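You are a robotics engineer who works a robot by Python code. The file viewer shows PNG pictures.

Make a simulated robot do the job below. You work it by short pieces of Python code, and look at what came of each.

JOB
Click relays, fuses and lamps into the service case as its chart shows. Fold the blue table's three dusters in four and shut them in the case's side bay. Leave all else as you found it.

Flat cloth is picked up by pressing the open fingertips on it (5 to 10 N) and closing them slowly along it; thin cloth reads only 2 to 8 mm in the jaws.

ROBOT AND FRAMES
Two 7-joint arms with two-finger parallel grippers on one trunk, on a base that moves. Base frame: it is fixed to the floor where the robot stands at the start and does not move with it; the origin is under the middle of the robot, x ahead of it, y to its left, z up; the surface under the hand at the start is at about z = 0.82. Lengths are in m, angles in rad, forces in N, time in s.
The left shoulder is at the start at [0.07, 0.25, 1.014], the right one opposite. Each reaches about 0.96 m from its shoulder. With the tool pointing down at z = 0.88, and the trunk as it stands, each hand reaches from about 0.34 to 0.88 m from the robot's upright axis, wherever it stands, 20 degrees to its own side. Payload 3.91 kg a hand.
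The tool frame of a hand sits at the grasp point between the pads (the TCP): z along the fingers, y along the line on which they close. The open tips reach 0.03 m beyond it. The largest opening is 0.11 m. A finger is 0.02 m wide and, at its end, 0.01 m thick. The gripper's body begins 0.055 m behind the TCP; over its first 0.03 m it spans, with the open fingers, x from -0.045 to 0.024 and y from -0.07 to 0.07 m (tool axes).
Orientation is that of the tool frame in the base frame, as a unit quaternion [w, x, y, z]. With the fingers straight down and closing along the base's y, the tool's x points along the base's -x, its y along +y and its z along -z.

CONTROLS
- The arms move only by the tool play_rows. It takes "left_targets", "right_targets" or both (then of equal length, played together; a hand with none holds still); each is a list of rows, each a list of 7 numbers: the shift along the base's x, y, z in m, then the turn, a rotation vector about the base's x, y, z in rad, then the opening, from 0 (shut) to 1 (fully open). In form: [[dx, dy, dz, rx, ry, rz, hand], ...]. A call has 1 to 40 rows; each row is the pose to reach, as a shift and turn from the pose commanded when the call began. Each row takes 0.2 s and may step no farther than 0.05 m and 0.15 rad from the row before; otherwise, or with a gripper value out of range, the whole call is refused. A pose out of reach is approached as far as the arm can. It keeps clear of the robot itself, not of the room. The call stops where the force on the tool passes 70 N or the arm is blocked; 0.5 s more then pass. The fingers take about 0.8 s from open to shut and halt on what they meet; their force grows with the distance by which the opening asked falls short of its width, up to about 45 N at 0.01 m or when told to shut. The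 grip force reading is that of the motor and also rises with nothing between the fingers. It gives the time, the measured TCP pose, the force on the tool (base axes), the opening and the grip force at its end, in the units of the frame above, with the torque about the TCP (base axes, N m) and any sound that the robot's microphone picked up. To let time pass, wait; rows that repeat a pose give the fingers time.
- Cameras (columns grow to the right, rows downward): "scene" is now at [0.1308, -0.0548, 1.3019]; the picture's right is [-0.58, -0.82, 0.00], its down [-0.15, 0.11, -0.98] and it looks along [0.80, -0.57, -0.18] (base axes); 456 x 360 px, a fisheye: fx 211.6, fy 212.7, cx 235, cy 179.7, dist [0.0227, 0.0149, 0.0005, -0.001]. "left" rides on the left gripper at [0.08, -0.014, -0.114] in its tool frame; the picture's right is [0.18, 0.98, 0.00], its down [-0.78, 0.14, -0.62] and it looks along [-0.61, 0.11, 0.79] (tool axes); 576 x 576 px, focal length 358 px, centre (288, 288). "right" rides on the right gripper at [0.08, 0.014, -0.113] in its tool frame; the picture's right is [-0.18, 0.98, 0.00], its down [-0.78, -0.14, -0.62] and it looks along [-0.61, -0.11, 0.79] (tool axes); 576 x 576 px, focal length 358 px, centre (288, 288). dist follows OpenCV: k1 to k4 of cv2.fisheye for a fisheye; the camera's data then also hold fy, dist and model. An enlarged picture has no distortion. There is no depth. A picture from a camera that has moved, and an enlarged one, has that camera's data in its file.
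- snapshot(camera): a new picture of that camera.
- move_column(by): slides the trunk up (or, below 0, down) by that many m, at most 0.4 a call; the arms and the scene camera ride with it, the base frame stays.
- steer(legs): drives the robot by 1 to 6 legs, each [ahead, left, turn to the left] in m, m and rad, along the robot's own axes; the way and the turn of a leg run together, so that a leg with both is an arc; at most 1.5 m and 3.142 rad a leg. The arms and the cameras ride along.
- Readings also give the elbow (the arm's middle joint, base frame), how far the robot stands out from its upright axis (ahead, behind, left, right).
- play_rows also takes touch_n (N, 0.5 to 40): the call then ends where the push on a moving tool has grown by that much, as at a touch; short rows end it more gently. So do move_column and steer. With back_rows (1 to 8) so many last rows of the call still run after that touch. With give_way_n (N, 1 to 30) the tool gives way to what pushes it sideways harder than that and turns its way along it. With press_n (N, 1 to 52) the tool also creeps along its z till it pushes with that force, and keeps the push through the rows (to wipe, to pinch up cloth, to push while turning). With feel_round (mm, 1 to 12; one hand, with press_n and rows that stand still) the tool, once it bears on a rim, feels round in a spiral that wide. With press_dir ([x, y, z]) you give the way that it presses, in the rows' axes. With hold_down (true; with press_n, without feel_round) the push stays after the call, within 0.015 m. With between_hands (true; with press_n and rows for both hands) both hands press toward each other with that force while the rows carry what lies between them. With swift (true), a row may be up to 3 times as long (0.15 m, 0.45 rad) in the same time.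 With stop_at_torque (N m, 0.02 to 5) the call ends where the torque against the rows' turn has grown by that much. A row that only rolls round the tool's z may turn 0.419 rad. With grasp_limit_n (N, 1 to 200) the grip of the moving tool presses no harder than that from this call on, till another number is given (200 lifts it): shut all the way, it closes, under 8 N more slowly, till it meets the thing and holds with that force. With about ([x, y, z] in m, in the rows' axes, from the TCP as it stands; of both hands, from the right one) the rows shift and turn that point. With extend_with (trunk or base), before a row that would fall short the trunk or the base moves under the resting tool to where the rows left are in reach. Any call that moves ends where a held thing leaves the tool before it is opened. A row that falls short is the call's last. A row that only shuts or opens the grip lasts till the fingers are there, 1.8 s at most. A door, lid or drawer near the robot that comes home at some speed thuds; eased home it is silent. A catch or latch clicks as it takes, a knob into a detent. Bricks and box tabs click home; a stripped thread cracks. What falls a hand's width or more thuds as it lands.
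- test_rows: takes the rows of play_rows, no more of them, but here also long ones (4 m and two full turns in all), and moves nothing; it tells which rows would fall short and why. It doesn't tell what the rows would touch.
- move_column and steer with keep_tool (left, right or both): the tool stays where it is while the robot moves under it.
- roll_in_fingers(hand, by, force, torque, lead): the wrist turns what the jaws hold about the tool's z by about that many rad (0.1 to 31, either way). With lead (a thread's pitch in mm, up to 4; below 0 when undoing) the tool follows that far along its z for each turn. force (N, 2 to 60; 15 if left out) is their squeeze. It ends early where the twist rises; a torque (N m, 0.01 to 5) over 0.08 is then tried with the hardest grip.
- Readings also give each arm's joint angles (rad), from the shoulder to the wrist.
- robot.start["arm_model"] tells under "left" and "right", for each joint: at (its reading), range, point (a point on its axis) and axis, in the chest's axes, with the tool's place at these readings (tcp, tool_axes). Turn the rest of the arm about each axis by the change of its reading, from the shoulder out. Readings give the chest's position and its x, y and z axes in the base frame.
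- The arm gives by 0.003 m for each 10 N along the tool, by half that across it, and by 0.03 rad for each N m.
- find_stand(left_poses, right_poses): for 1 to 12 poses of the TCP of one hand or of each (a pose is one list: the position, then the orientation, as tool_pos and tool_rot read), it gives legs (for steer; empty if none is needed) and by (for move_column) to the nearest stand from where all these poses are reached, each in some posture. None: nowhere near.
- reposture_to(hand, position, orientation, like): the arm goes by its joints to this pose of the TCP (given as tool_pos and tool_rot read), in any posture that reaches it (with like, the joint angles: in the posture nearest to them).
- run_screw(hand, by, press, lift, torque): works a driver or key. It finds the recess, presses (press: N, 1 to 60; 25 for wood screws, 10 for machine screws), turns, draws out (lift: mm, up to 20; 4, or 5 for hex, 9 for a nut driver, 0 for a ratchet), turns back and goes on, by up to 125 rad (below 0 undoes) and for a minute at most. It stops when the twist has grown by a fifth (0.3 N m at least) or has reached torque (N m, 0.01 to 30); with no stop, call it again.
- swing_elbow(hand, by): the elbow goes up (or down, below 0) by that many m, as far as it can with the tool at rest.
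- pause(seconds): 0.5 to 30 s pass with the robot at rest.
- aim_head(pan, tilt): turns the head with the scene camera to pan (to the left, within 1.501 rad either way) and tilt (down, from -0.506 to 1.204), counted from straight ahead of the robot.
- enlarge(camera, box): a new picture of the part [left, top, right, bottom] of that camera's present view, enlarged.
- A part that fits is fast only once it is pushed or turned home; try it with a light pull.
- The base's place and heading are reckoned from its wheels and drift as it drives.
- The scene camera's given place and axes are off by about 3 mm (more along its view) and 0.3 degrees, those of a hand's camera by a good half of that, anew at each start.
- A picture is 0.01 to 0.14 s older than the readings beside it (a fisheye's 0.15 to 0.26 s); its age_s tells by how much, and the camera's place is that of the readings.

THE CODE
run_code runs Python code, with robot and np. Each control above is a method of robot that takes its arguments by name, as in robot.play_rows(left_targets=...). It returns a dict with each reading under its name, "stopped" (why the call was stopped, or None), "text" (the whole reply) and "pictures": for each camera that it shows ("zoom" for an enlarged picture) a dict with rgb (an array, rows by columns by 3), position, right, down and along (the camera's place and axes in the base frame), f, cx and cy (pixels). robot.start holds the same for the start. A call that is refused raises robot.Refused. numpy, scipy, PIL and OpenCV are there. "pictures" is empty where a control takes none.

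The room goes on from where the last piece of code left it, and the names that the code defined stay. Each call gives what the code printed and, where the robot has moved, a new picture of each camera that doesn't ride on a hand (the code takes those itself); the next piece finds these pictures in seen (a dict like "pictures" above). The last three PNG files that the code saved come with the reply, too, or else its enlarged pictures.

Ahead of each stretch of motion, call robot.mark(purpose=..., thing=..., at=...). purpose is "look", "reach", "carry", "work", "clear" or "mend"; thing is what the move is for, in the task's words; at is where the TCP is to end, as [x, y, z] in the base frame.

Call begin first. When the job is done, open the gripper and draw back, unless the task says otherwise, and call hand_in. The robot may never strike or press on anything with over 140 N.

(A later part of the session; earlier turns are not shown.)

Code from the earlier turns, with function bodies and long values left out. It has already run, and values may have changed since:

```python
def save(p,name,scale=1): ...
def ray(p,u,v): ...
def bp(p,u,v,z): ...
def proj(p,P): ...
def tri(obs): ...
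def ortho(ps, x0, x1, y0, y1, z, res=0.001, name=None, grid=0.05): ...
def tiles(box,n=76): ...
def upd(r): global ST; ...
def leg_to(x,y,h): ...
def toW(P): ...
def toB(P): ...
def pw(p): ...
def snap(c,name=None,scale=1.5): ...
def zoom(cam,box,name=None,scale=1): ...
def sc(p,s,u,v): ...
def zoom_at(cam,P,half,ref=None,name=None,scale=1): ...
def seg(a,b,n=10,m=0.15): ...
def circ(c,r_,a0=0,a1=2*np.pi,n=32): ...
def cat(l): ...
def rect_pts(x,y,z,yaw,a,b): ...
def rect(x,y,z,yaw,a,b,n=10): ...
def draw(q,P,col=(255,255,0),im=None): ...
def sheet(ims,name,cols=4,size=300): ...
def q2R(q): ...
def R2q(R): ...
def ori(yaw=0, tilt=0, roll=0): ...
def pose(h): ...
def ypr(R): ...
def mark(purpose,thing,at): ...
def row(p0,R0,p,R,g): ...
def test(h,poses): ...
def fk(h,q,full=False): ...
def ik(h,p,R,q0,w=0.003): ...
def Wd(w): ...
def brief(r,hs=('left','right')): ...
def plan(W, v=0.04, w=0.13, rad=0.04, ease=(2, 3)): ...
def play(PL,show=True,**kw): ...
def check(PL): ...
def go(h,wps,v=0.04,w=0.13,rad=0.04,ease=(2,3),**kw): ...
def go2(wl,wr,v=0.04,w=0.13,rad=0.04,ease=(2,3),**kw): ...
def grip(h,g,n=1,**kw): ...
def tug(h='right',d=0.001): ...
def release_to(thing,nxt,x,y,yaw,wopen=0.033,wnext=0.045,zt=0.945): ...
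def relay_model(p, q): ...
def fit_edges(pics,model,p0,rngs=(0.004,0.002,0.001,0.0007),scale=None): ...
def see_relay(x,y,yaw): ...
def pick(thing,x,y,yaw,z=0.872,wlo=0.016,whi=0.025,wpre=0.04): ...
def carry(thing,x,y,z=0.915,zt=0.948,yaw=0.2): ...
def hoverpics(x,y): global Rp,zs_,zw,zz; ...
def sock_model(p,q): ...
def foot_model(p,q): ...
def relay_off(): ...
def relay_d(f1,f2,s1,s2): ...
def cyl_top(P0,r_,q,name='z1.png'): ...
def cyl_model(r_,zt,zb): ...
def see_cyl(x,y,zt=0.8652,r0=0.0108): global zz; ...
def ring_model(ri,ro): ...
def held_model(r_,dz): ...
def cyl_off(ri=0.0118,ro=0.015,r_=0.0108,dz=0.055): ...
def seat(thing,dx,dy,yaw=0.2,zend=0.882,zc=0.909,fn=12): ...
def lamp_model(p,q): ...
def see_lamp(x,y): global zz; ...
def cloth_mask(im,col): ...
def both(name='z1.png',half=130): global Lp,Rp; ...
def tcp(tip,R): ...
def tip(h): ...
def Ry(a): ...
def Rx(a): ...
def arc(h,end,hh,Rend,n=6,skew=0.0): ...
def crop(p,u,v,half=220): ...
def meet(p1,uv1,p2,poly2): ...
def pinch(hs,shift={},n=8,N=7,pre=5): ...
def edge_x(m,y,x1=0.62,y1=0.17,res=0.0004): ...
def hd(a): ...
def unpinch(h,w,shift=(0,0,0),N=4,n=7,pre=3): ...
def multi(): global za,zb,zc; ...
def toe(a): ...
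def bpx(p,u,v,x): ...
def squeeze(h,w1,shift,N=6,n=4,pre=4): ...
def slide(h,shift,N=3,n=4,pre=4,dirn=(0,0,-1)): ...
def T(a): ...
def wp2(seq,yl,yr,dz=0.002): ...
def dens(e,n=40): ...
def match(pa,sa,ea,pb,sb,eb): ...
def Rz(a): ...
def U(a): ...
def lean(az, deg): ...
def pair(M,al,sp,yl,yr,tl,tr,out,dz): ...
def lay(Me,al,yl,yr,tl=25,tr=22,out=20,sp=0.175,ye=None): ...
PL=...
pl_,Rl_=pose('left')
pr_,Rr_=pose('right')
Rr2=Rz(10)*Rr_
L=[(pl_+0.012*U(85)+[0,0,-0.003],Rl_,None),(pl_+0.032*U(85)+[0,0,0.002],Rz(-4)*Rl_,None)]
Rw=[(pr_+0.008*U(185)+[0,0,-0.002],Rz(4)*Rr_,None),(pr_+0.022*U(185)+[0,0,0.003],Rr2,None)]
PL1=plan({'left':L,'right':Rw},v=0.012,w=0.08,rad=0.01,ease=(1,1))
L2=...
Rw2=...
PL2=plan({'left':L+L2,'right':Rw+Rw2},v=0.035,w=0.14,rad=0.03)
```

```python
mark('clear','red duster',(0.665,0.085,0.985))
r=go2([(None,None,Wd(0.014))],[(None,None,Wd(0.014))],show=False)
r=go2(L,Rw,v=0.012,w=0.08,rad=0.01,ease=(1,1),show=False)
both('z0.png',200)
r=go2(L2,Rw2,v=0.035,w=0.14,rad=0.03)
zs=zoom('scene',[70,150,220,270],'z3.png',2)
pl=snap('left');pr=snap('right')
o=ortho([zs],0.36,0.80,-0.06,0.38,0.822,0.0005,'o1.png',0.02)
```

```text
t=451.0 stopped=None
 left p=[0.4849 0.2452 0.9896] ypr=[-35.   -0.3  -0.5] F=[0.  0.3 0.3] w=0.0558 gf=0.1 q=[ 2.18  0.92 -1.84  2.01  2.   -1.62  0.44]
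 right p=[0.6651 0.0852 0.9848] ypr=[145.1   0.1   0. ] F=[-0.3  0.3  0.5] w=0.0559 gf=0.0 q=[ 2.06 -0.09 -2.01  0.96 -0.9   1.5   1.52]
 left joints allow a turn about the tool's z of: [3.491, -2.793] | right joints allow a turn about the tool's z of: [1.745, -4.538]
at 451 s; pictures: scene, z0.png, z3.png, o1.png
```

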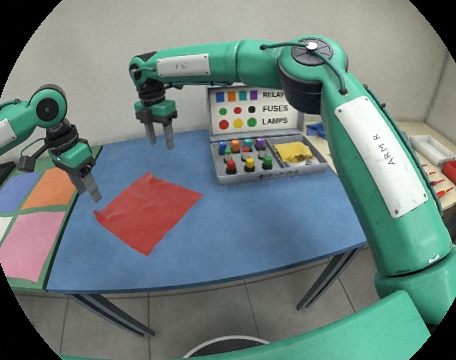

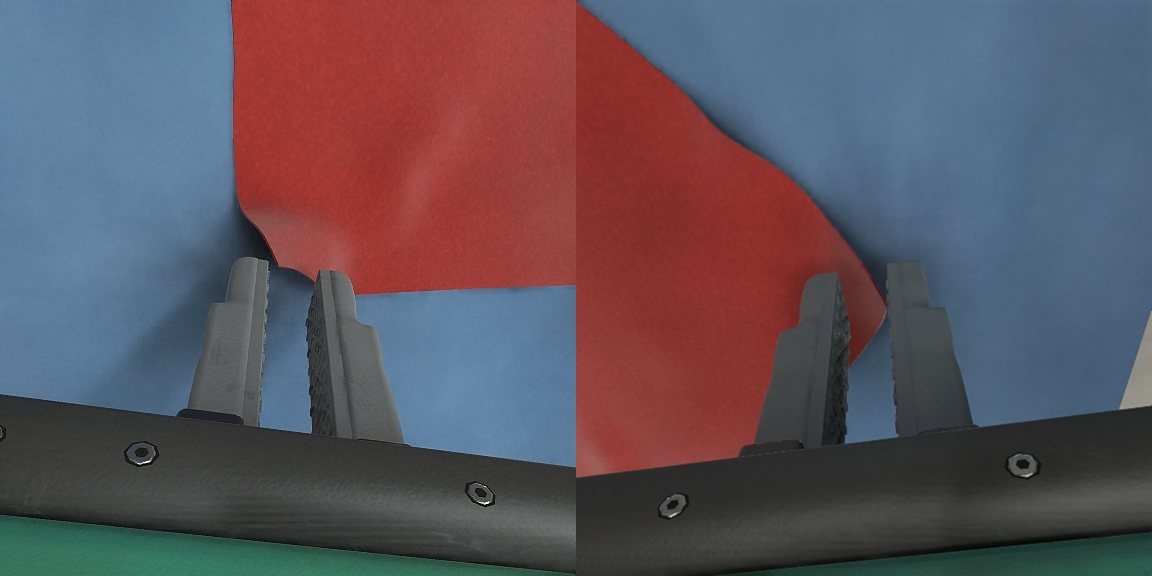

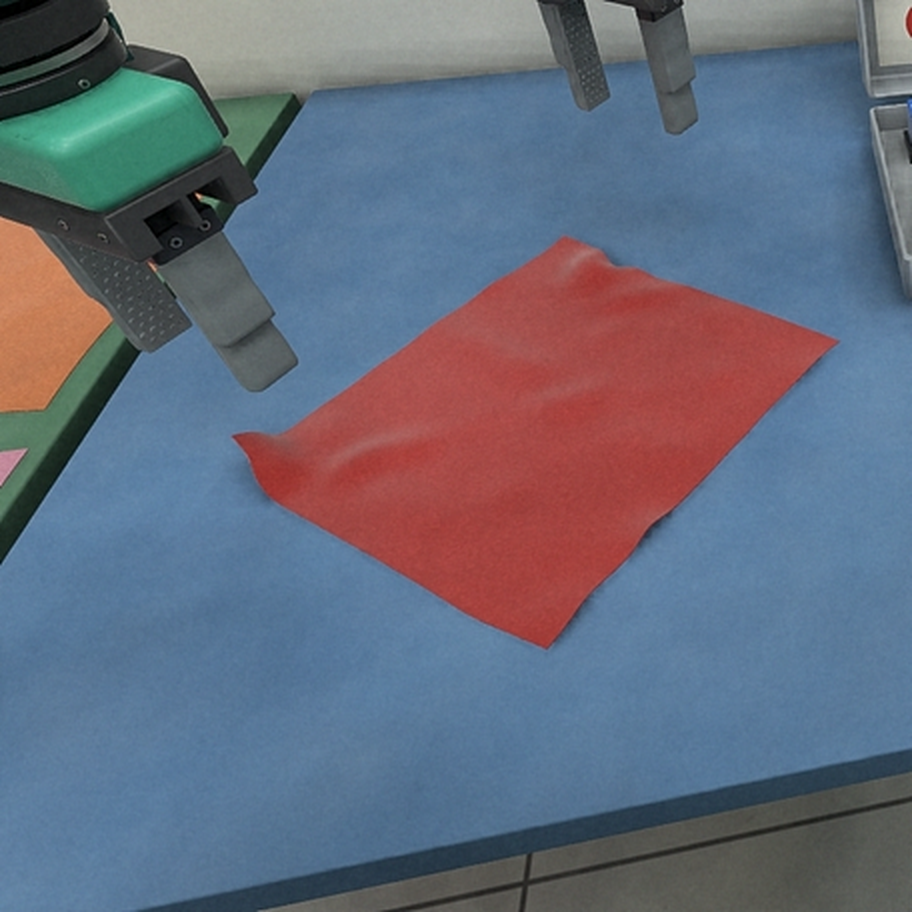

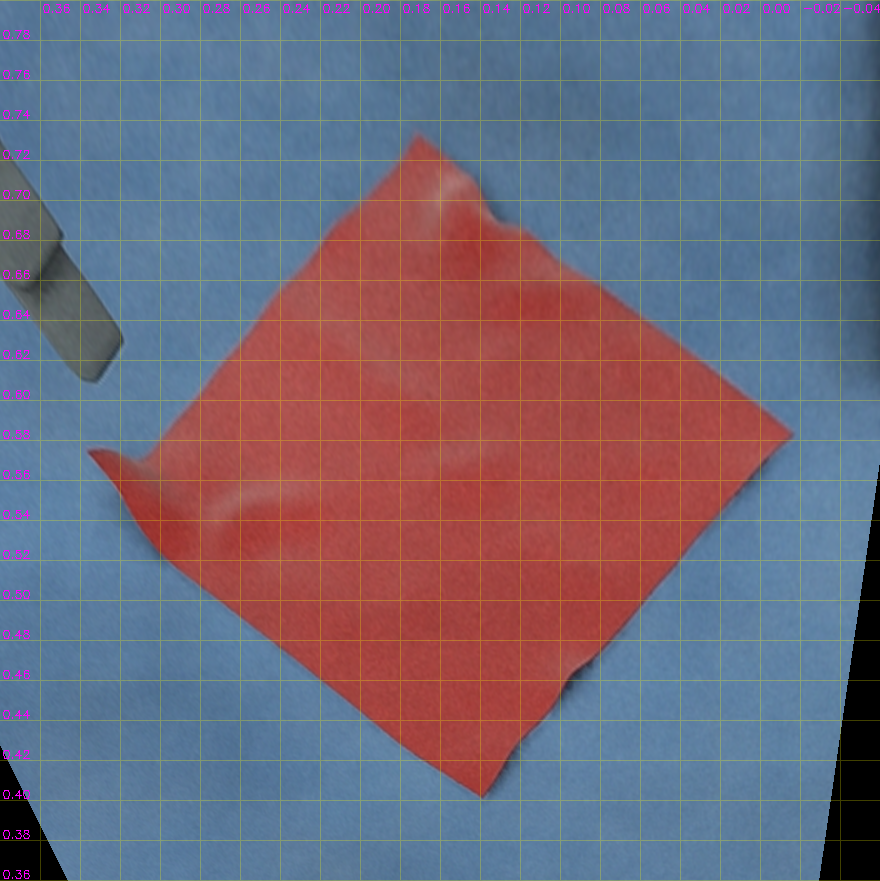

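```python
cen=np.array([0.567,0.154,0])+0.002*U(50);az=-40.6
gl=cen-0.09*U(az);gr=cen+0.09*U(az);RL=ori(az);RRr=ori(az+180)
mark('reach','red duster',tuple(gr+[0,0,0.857]))
r=go2([(gl+[0,0,0.92],RL,None),(gl+[0,0,0.857],RL,None)],[(gr+[0,0,0.918],RRr,None),(gr+[0,0,0.856],RRr,None)],v=0.025,ease=(2,3))
pl=snap('left');pr=snap('right')
o=ortho([pl],0.36,0.80,-0.06,0.38,0.822,0.0007,'o1.png',0.02)
o=ortho([pr],0.36,0.80,-0.06,0.38,0.822,0.0007,'o2.png',0.02)
mark('work','red duster',tuple(gr+[0,0,0.85]))
r=pinch(['left','right'],n=8,N=7,pre=5)
zs=zoom('scene',[70,150,220,270],'z3.png',2)
```

```text
t=453.0 stopped=None
 left p=[0.4993 0.2138 0.857 ] ypr=[-40.5   0.3   0.2] F=[-0.1  0.1  0.3] w=0.0558 gf=0.0 q=[ 1.98  0.85 -1.96  2.07  1.76 -1.38  0.44]
 right p=[0.6363 0.097  0.8561] ypr=[139.1   0.3   0. ] F=[-0.1  0.1  0.4] w=0.0559 gf=0.0 q=[ 1.96 -0.08 -2.1   1.17 -0.97  1.25  1.76]
 left joints allow a turn about the tool's z of: [3.316, -2.618] | right joints allow a turn about the tool's z of: [1.396, -4.712]
t=462.4 stopped=None
 left p=[0.4998 0.2132 0.8517] ypr=[-40.4   0.3   0. ] F=[0.2 0.4 6.7] w=0.0018 gf=45.3 q=[ 1.96  0.85 -1.96  2.07  1.75 -1.37  0.44]
 right p=[0.6366 0.0972 0.8488] ypr=[139.2  -0.3  -0. ] F=[ 1.  -0.3  6.7] w=0.0019 gf=33.8 q=[ 1.94 -0.08 -2.1   1.17 -0.98  1.25  1.76]
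 left joints allow a turn about the tool's z of: [3.316, -2.618] | right joints allow a turn about the tool's z of: [1.396, -4.712]
at 462 s; pictures: scene, o1.png, o2.png, z3.png
```

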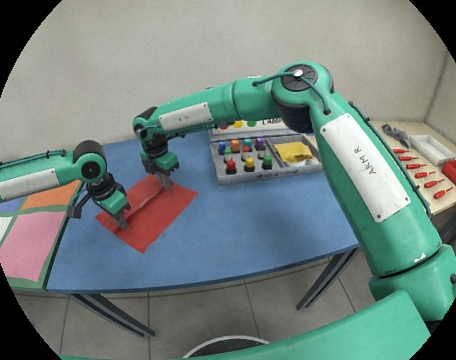

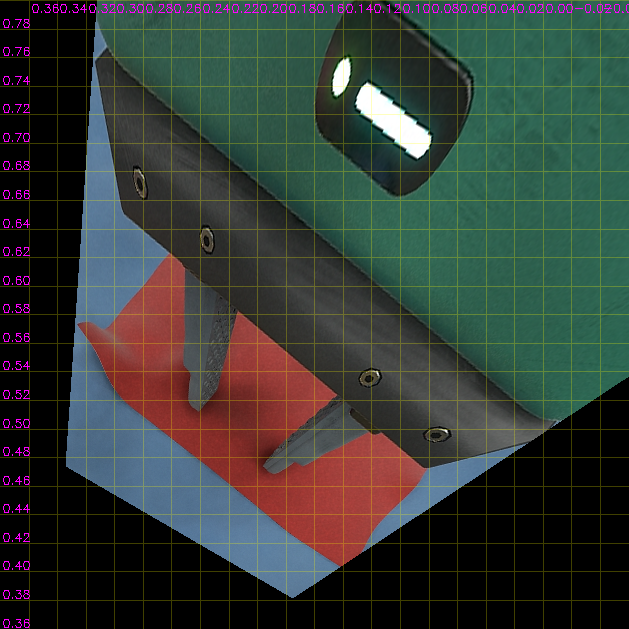

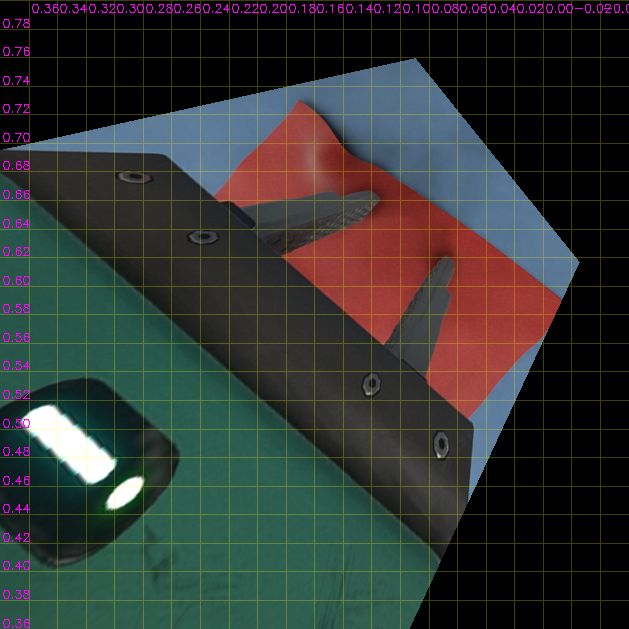

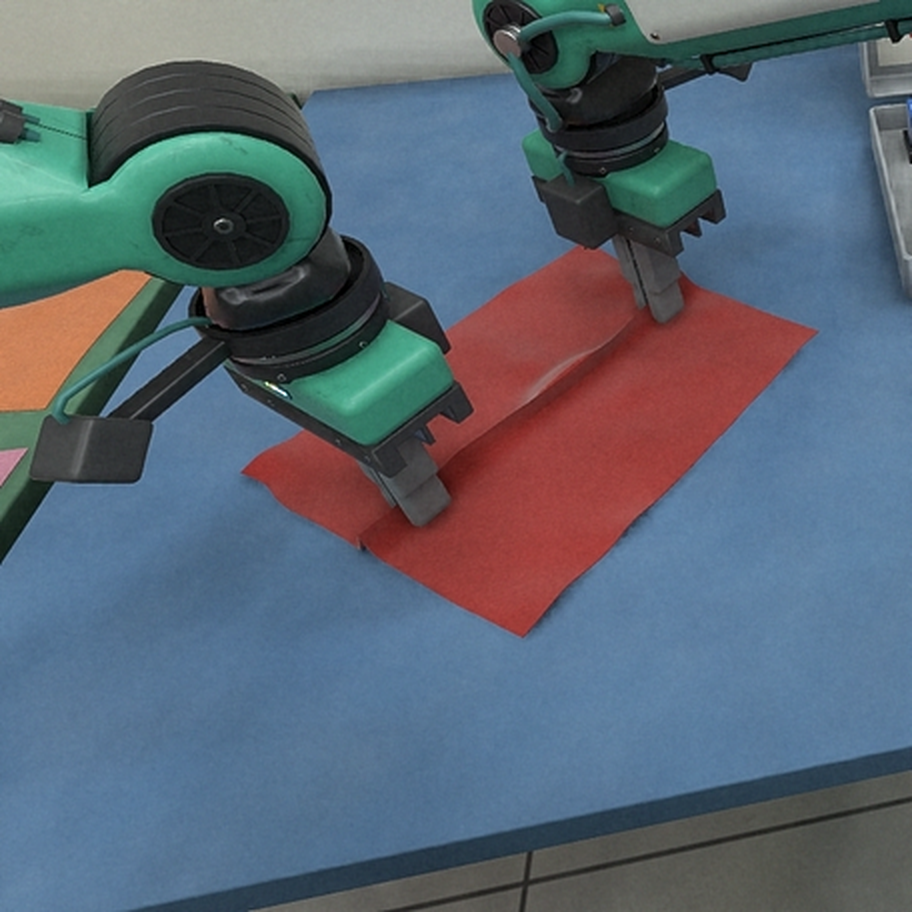

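```python
o=ortho([zs],0.36,0.80,-0.06,0.38,0.822,0.0006,'o1.png',0.02)
for nm,uv in [('A',(525,637)),('D',(818,330)),('B',(243,472)),('C',(578,247))]:
    P=bp(*sc(zs,2,*uv),0.822);print(nm,P,'across',round((P-cen)@U(az+90),3),'along',round((P-cen)@U(az),3))
sh=0.02*U(az+90)
mark('work','red duster',tuple(gr+sh+[0,0,0.972]))
r=go2([(gl+0.001*U(az)+[0,0,0.90],RL,None),(gl+0.002*U(az)+sh+[0,0,0.974],RL,None)],[(gr-0.001*U(az)+[0,0,0.898],RRr,None),(gr-0.002*U(az)+sh+[0,0,0.972],RRr,None)],v=0.018,ease=(3,3))
both('z1.png',220)
zs=zoom('scene',[70,130,220,270],'z3.png',2)
```

```text
A [0.4089 0.1495 0.822 ] across -0.108 along -0.117
D [ 0.5951 -0.0043  0.822 ] across -0.104 along 0.124
B [0.5437 0.3196 0.822 ] across 0.109 along -0.125
C [0.7162 0.1591 0.822 ] across 0.099 along 0.11
t=465.0 stopped=None
 left p=[0.5144 0.2282 0.9705] ypr=[-40.9   0.3   0. ] F=[-0.2  0.3 -0.1] w=0.0018 gf=44.6 q=[ 2.11  0.86 -1.83  1.95  1.94 -1.58  0.33]
 right p=[0.6481 0.113  0.9685] ypr=[139.4   0.1  -0.1] F=[-0.2  0.   0.2] w=0.0019 gf=34.0 q=[ 2.05 -0.12 -2.    0.99 -0.91  1.46  1.68]
 left joints allow a turn about the tool's z of: [3.316, -2.967] | right joints allow a turn about the tool's z of: [1.571, -4.712]
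at 466 s; pictures: scene, o1.png, z1.png, z3.png
```

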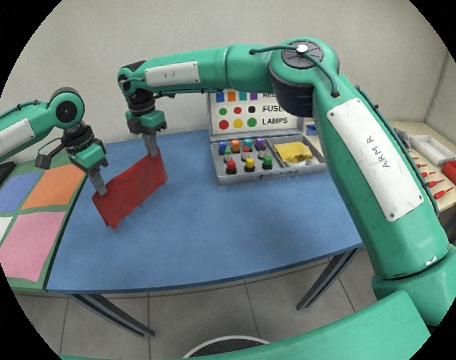

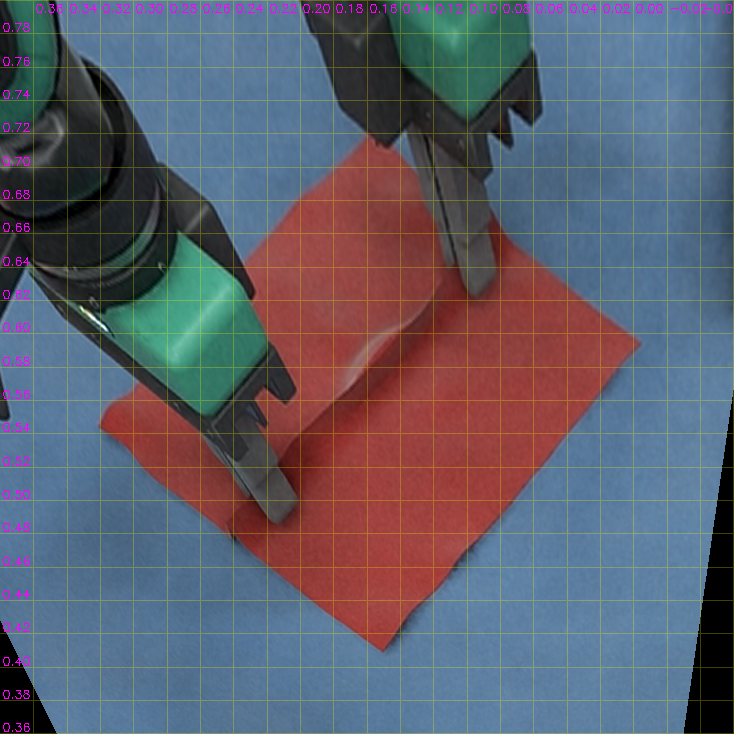

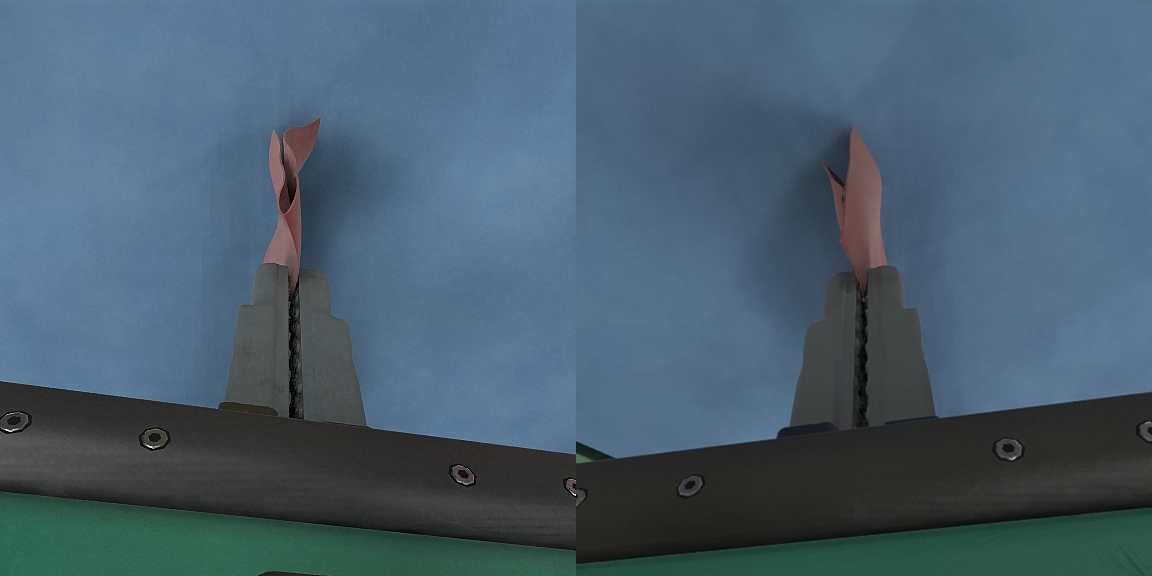

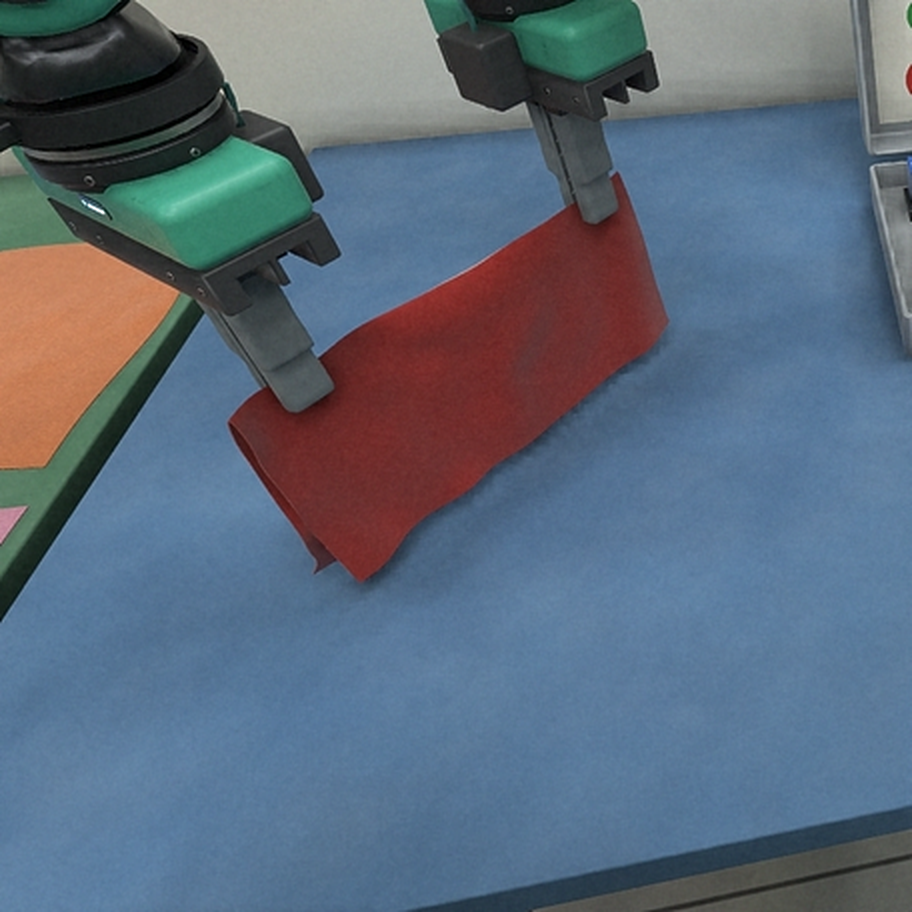

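```python
u=U(az-90);l0=gl+0.002*U(az)+sh;r0=gr-0.002*U(az)+sh
def wp3(seq,dz=0.002):
    L=[(tcp(l0+s_*u+[0,0,z+dz],lean(az-90,a)*RL),lean(az-90,a)*RL,None) for s_,z,a in seq]
    Rw=[(tcp(r0+s_*u+[0,0,z],lean(az-90,a)*RRr),lean(az-90,a)*RRr,None) for s_,z,a in seq];return L,Rw
L,Rw=wp3([(0.004,0.932,2),(0.026,0.910,8),(0.07,0.882,16),(0.132,0.833,25)])
L1,Rw1=wp3([(0.150,0.833,25),(0.168,0.840,25)])
print(check(plan({'left':L+L1,'right':Rw+Rw1},v=0.015,w=0.08,rad=0.02)))
mark('work','red duster',tuple(Rw[-1][0]))
r=go2(L,Rw,v=0.015,w=0.08,rad=0.02,ease=(3,3))
both('z1.png',220)
zs=zoom('scene',[90,150,240,290],'z3.png',2)
```

```text
every row is in reach
t=469.3 stopped=None
 left p=[0.4201 0.1177 0.8623] ypr=[-40.5  -0.3  25.2] F=[-0.2  0.2  0.1] w=0.0018 gf=45.0 q=[ 2.07  0.42 -1.97  2.3   1.59 -1.54  1.08]
 right p=[0.5541 0.0025 0.8605] ypr=[139.3   0.3 -24.7] F=[0.  0.2 0.2] w=0.0019 gf=33.3 q=[ 2.18  0.31 -2.23  1.92 -1.39  0.63  2.19]
 left joints allow a turn about the tool's z of: [4.014, -1.92] | right joints allow a turn about the tool's z of: [1.222, -5.061]
at 469 s; pictures: scene, z1.png, z3.png
```

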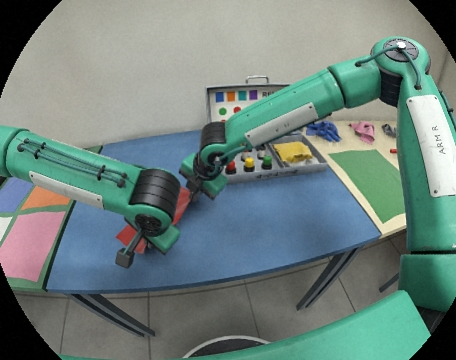

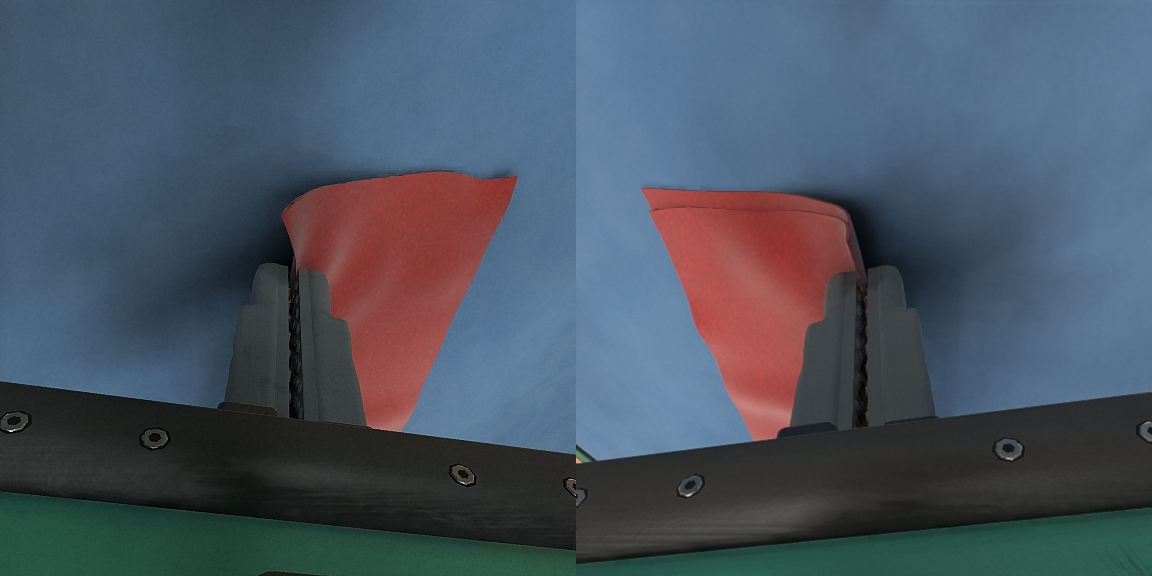

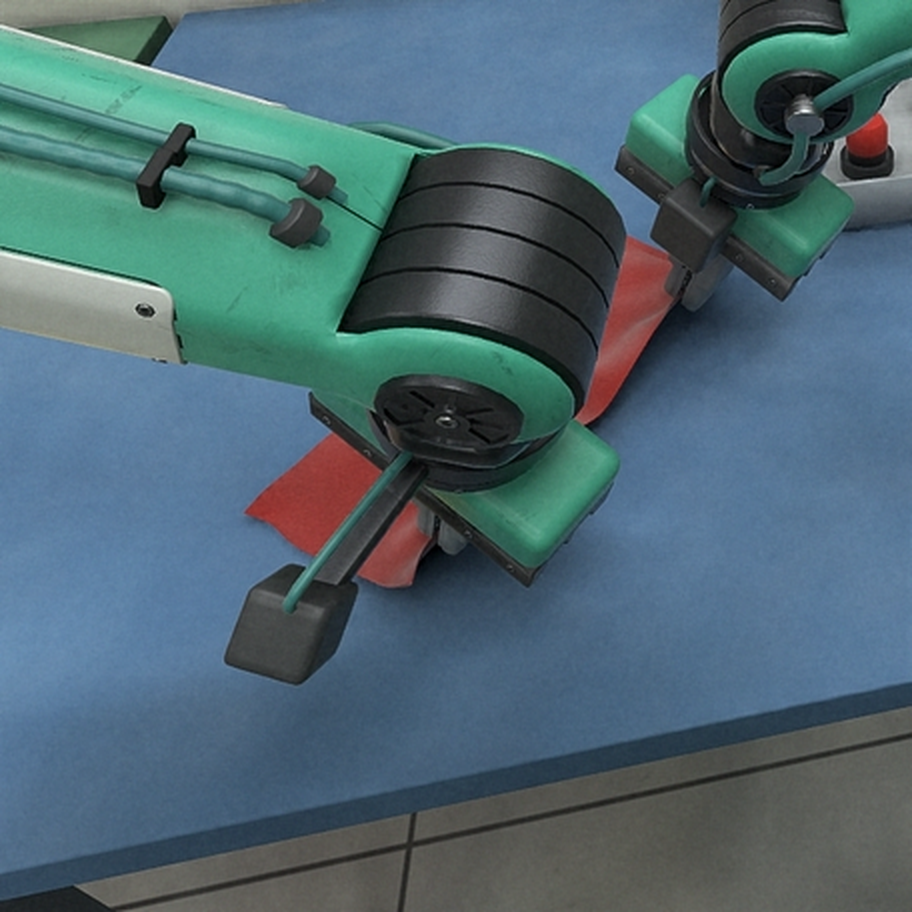

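```python
RG=ori(az+270);gp=r0+0.087*u+0.013*U(az)
mark('clear','red duster',tuple(gp+[0,0,0.93]))
r=go2([(None,None,Wd(0.016))],[(None,None,Wd(0.016))],show=False)
r=go2(L1,Rw1,v=0.012,w=0.08,rad=0.01,ease=(1,1),show=False)
mark('reach','red duster',tuple(gp+[0,0,0.93]))
r=go2([(l0+0.175*u+[0,0,0.925],lean(az-90,12)*RL,None),((0.42,0.20,0.99),RL,Wd(0.056)),((0.44,0.32,1.01),RL,None)],
      [(r0+0.175*u+[0,0,0.92],lean(az-90,12)*RRr,None),(r0+0.13*u+[0,0,0.95],ori(az+220),Wd(0.058)),(gp+[0,0,0.93],RG,None)],v=0.035,w=0.14,rad=0.03)
pr=snap('right','r0.png',1.2)
zs=zoom('scene',[90,150,240,290],'z3.png',2)
o=ortho([pr],0.46,0.72,-0.08,0.20,0.824,0.0004,'o1.png',0.02)
```

```text
t=476.3 stopped=None
 left p=[0.4397 0.3199 1.01  ] ypr=[-40.6   0.2   0.3] F=[-0.1  0.1  0.3] w=0.0554 gf=0.1 q=[ 2.17  1.16 -1.72  2.1   1.98 -1.79  0.27]
 right p=[0.6015 0.0396 0.9296] ypr=[-130.4    0.2    0.2] F=[-0.3  0.3  0.4] w=0.0578 gf=0.1 q=[ 1.98  0.14 -1.87  1.4  -1.13  1.43  0.3 ]
 left joints allow a turn about the tool's z of: [3.316, -2.793] | right joints allow a turn about the tool's z of: [3.142, -3.316]
at 476 s; pictures: scene, r0.png, z3.png, o1.png
```

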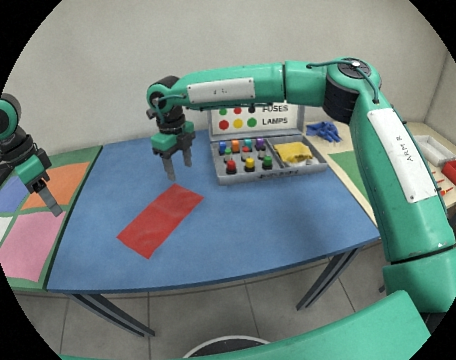

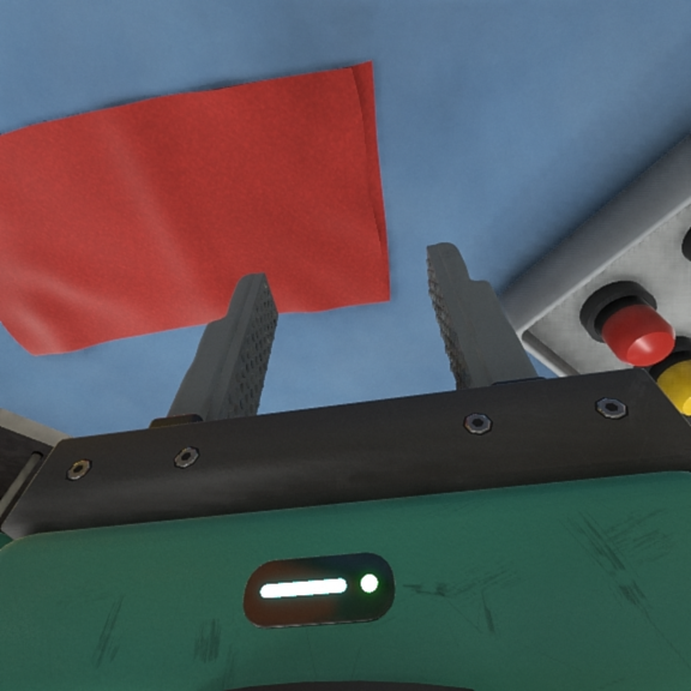

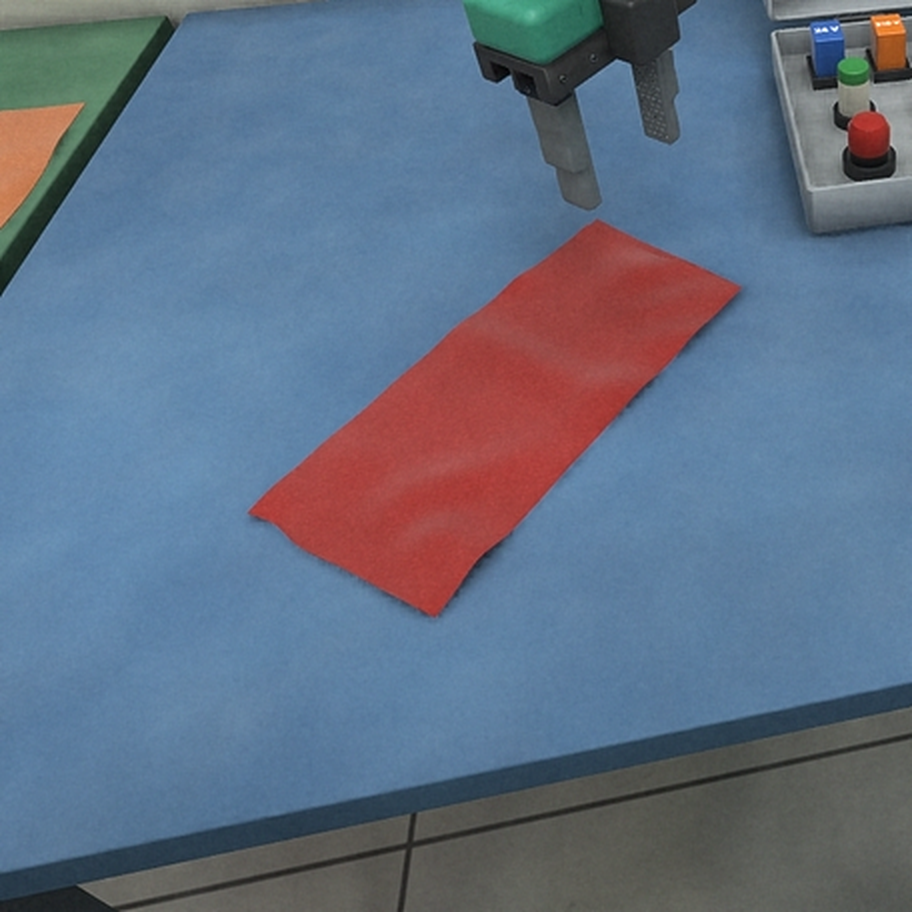

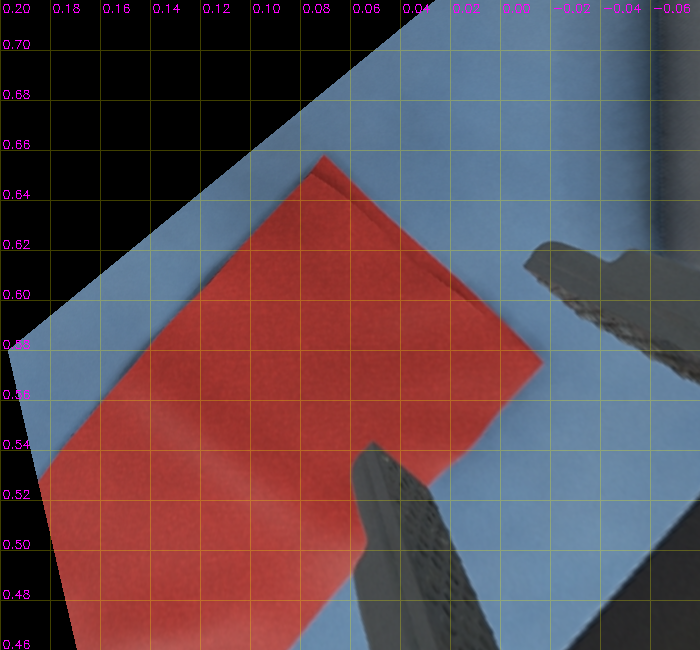

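```python
a2=-43;RG=ori(a2+270);gp=np.array([0.6165,0.027,0])-0.023*U(a2)
mark('reach','red duster',tuple(gp+[0,0,0.852]))
r=go('right',[(gp+[0,0,0.90],RG,None),(gp+[0,0,0.856],RG,None)],v=0.02,ease=(2,3))
p1=snap('right','r0.png',1.2)
mark('work','red duster',tuple(gp-0.028*U(a2)+[0,0,0.85]))
r=squeeze('right',0.030,-0.014*U(a2),N=6,n=4,pre=5)
p2=snap('right','r1.png',1.2)
z=zoom('scene',[155,160,215,220],'z2.png',1.6)
```

```text
t=477.9 stopped=None
 right p=[0.5994 0.0431 0.8565] ypr=[-133.1    0.1   -0. ] F=[0.1 0.3 0.4] w=0.0578 gf=0.1 q=[ 1.91  0.13 -1.94  1.44 -1.19  1.31  0.38]
 right joints allow a turn about the tool's z of: [2.967, -3.316]
t=480.1 stopped=None
 right p=[0.5901 0.0515 0.8495] ypr=[-133.2   -0.2   -0.2] F=[ 1.6 -1.2  4.7] w=0.0304 gf=0.2 q=[ 1.9   0.12 -1.94  1.46 -1.2   1.29  0.41]
 right joints allow a turn about the tool's z of: [2.967, -3.316]
at 480 s; pictures: scene, r0.png, r1.png, z2.png
```

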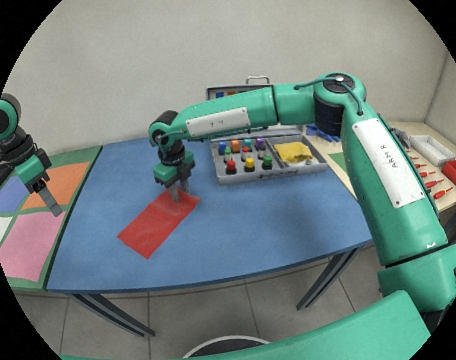

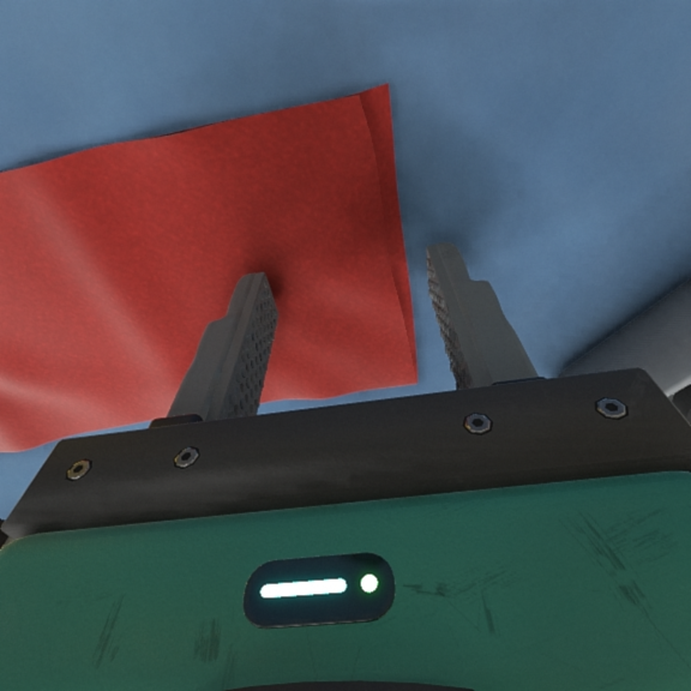

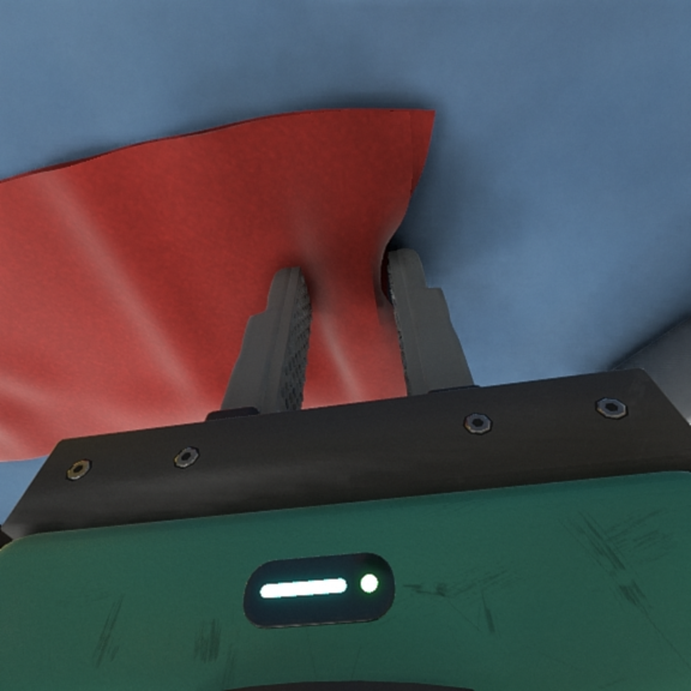

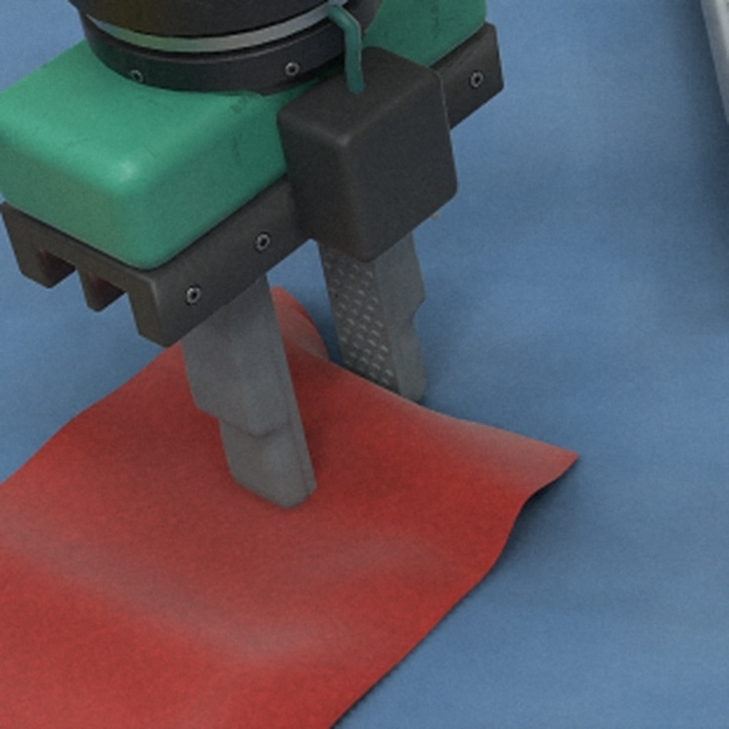

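```python
r=pinch(['right'],{'right':-0.014*U(a2)},n=5,N=5,pre=1)
p1=snap('right','r0.png',1.2)
g1=gp-0.035*U(a2)
mark('carry','red duster',tuple(g1+[0,0,0.92]))
r=go('right',[(g1+[0,0,0.92],RG,None)],v=0.018,ease=(3,2))
p2=snap('right','r1.png',1.2)
z=zoom('scene',[130,150,220,240],'z2.png',1.6)
```

```text
t=481.8 stopped=None
 right p=[0.5805 0.0611 0.8495] ypr=[-132.8    0.     0.1] F=[ 2.2 -2.5  5.2] w=0.0028 gf=17.8 q=[ 1.9   0.1  -1.94  1.47 -1.2   1.29  0.43]
 right joints allow a turn about the tool's z of: [2.967, -3.491]
t=483.6 stopped=None
 right p=[0.5729 0.0675 0.9186] ypr=[-132.8   -0.    -0.1] F=[-0.   0.4  0.1] w=0.0028 gf=18.4 q=[ 1.98  0.1  -1.86  1.46 -1.13  1.39  0.43]
 right joints allow a turn about the tool's z of: [2.967, -3.491]
at 484 s; pictures: scene, r0.png, r1.png, z2.png
```

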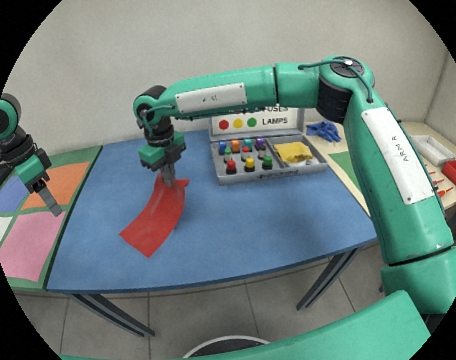

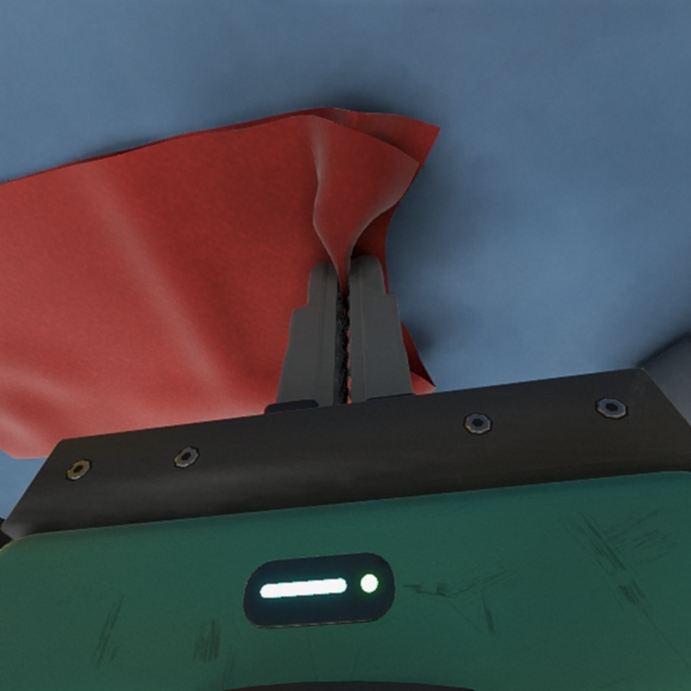

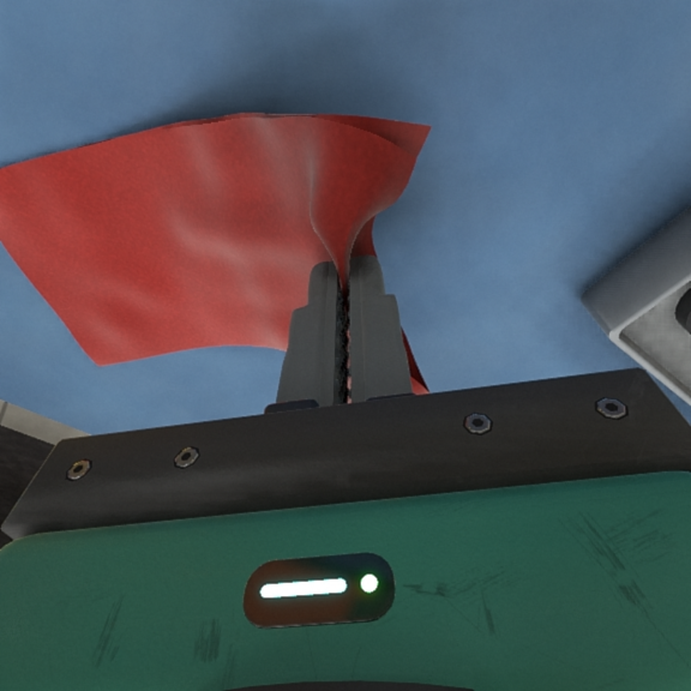

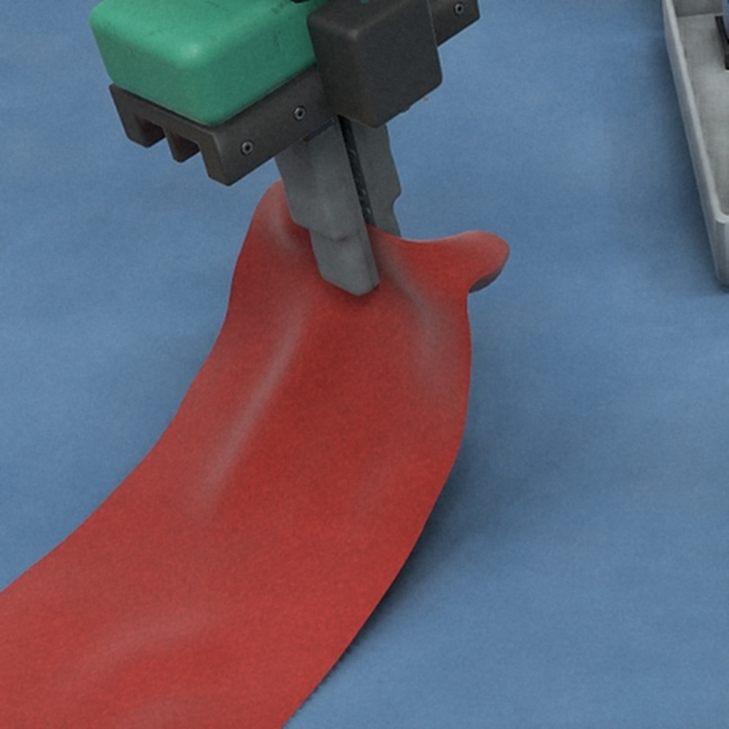

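```python
P9=ori(90)
def TP(a): return Ry(a)*P9
g2=gp-0.075*U(a2)
mark('carry','red duster',(0.645,-0.36,1.125))
r=go('right',[(g2+[0,0,1.02],RG,None),((0.54,0.07,1.10),ori(215),None),((0.53,-0.08,1.12),ori(165),None),((0.54,-0.29,1.125),ori(108),None),((0.59,-0.36,1.125),P9,None),((0.645,-0.36,1.125),P9,None)],v=0.024,w=0.11,rad=0.05,ease=(3,6))
p2=snap('right','r1.png',1.2)
z=zoom('scene',[255,70,355,185],'z1.png',1.8)
```

```text
t=491.1 stopped=None
 right p=[ 0.6452 -0.3608  1.1246] ypr=[89.7 -0.2 -0. ] F=[-0.4  0.2  0.3] w=0.0028 gf=18.2 q=[ 2.4   0.65 -2.23  1.2  -0.96  1.73  1.96]
 right joints allow a turn about the tool's z of: [1.047, -5.061]
at 491 s; pictures: scene, r1.png, z1.png
```

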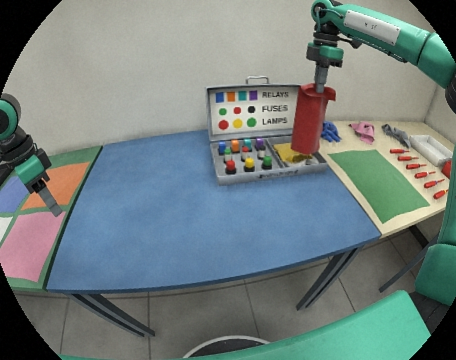

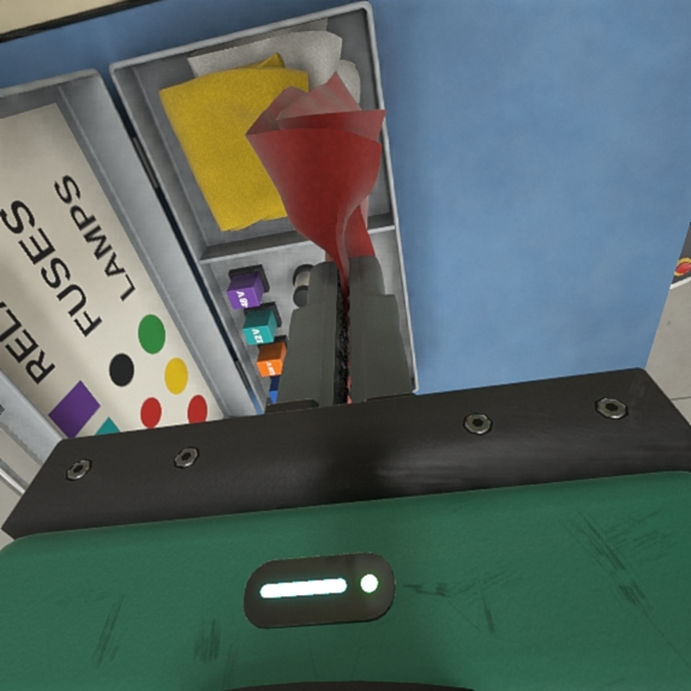

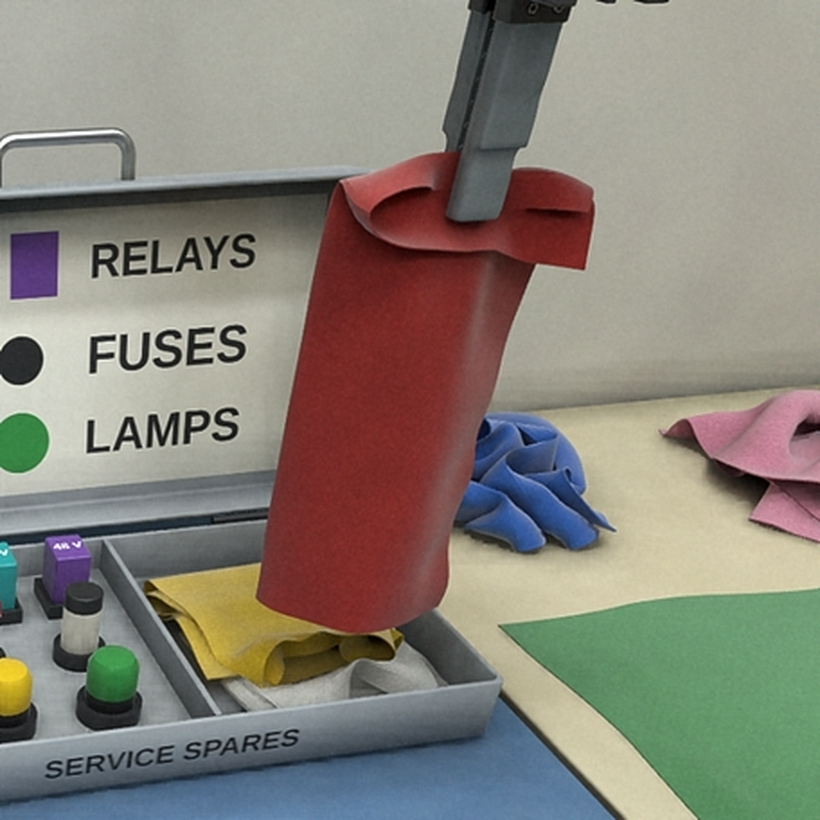

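```python
zr=zoom('right',[180,40,350,210],'z2.png',1.5)
z2=zoom('scene',[280,125,330,175],'z3.png',1.8)
for x in (0.63,0.65,0.67,0.69):
    print(x,bpx(z,259/1.8,600/1.8,x),bpx(z,445/1.8,595/1.8,x), bpx(z,360/1.8,632/1.8,x))
```

```text
0.63 [ 0.63   -0.2949  0.9177] [ 0.63   -0.4004  0.9077] [ 0.63   -0.3567  0.8904]
0.65 [ 0.65   -0.3061  0.9041] [ 0.65   -0.4159  0.8937] [ 0.65   -0.3704  0.8758]
0.67 [ 0.67   -0.3173  0.8905] [ 0.67   -0.4313  0.8797] [ 0.67   -0.3841  0.8611]
0.69 [ 0.69   -0.3284  0.877 ] [ 0.69   -0.4468  0.8657] [ 0.69   -0.3978  0.8464]
at 492 s; pictures: z2.png, z3.png
```

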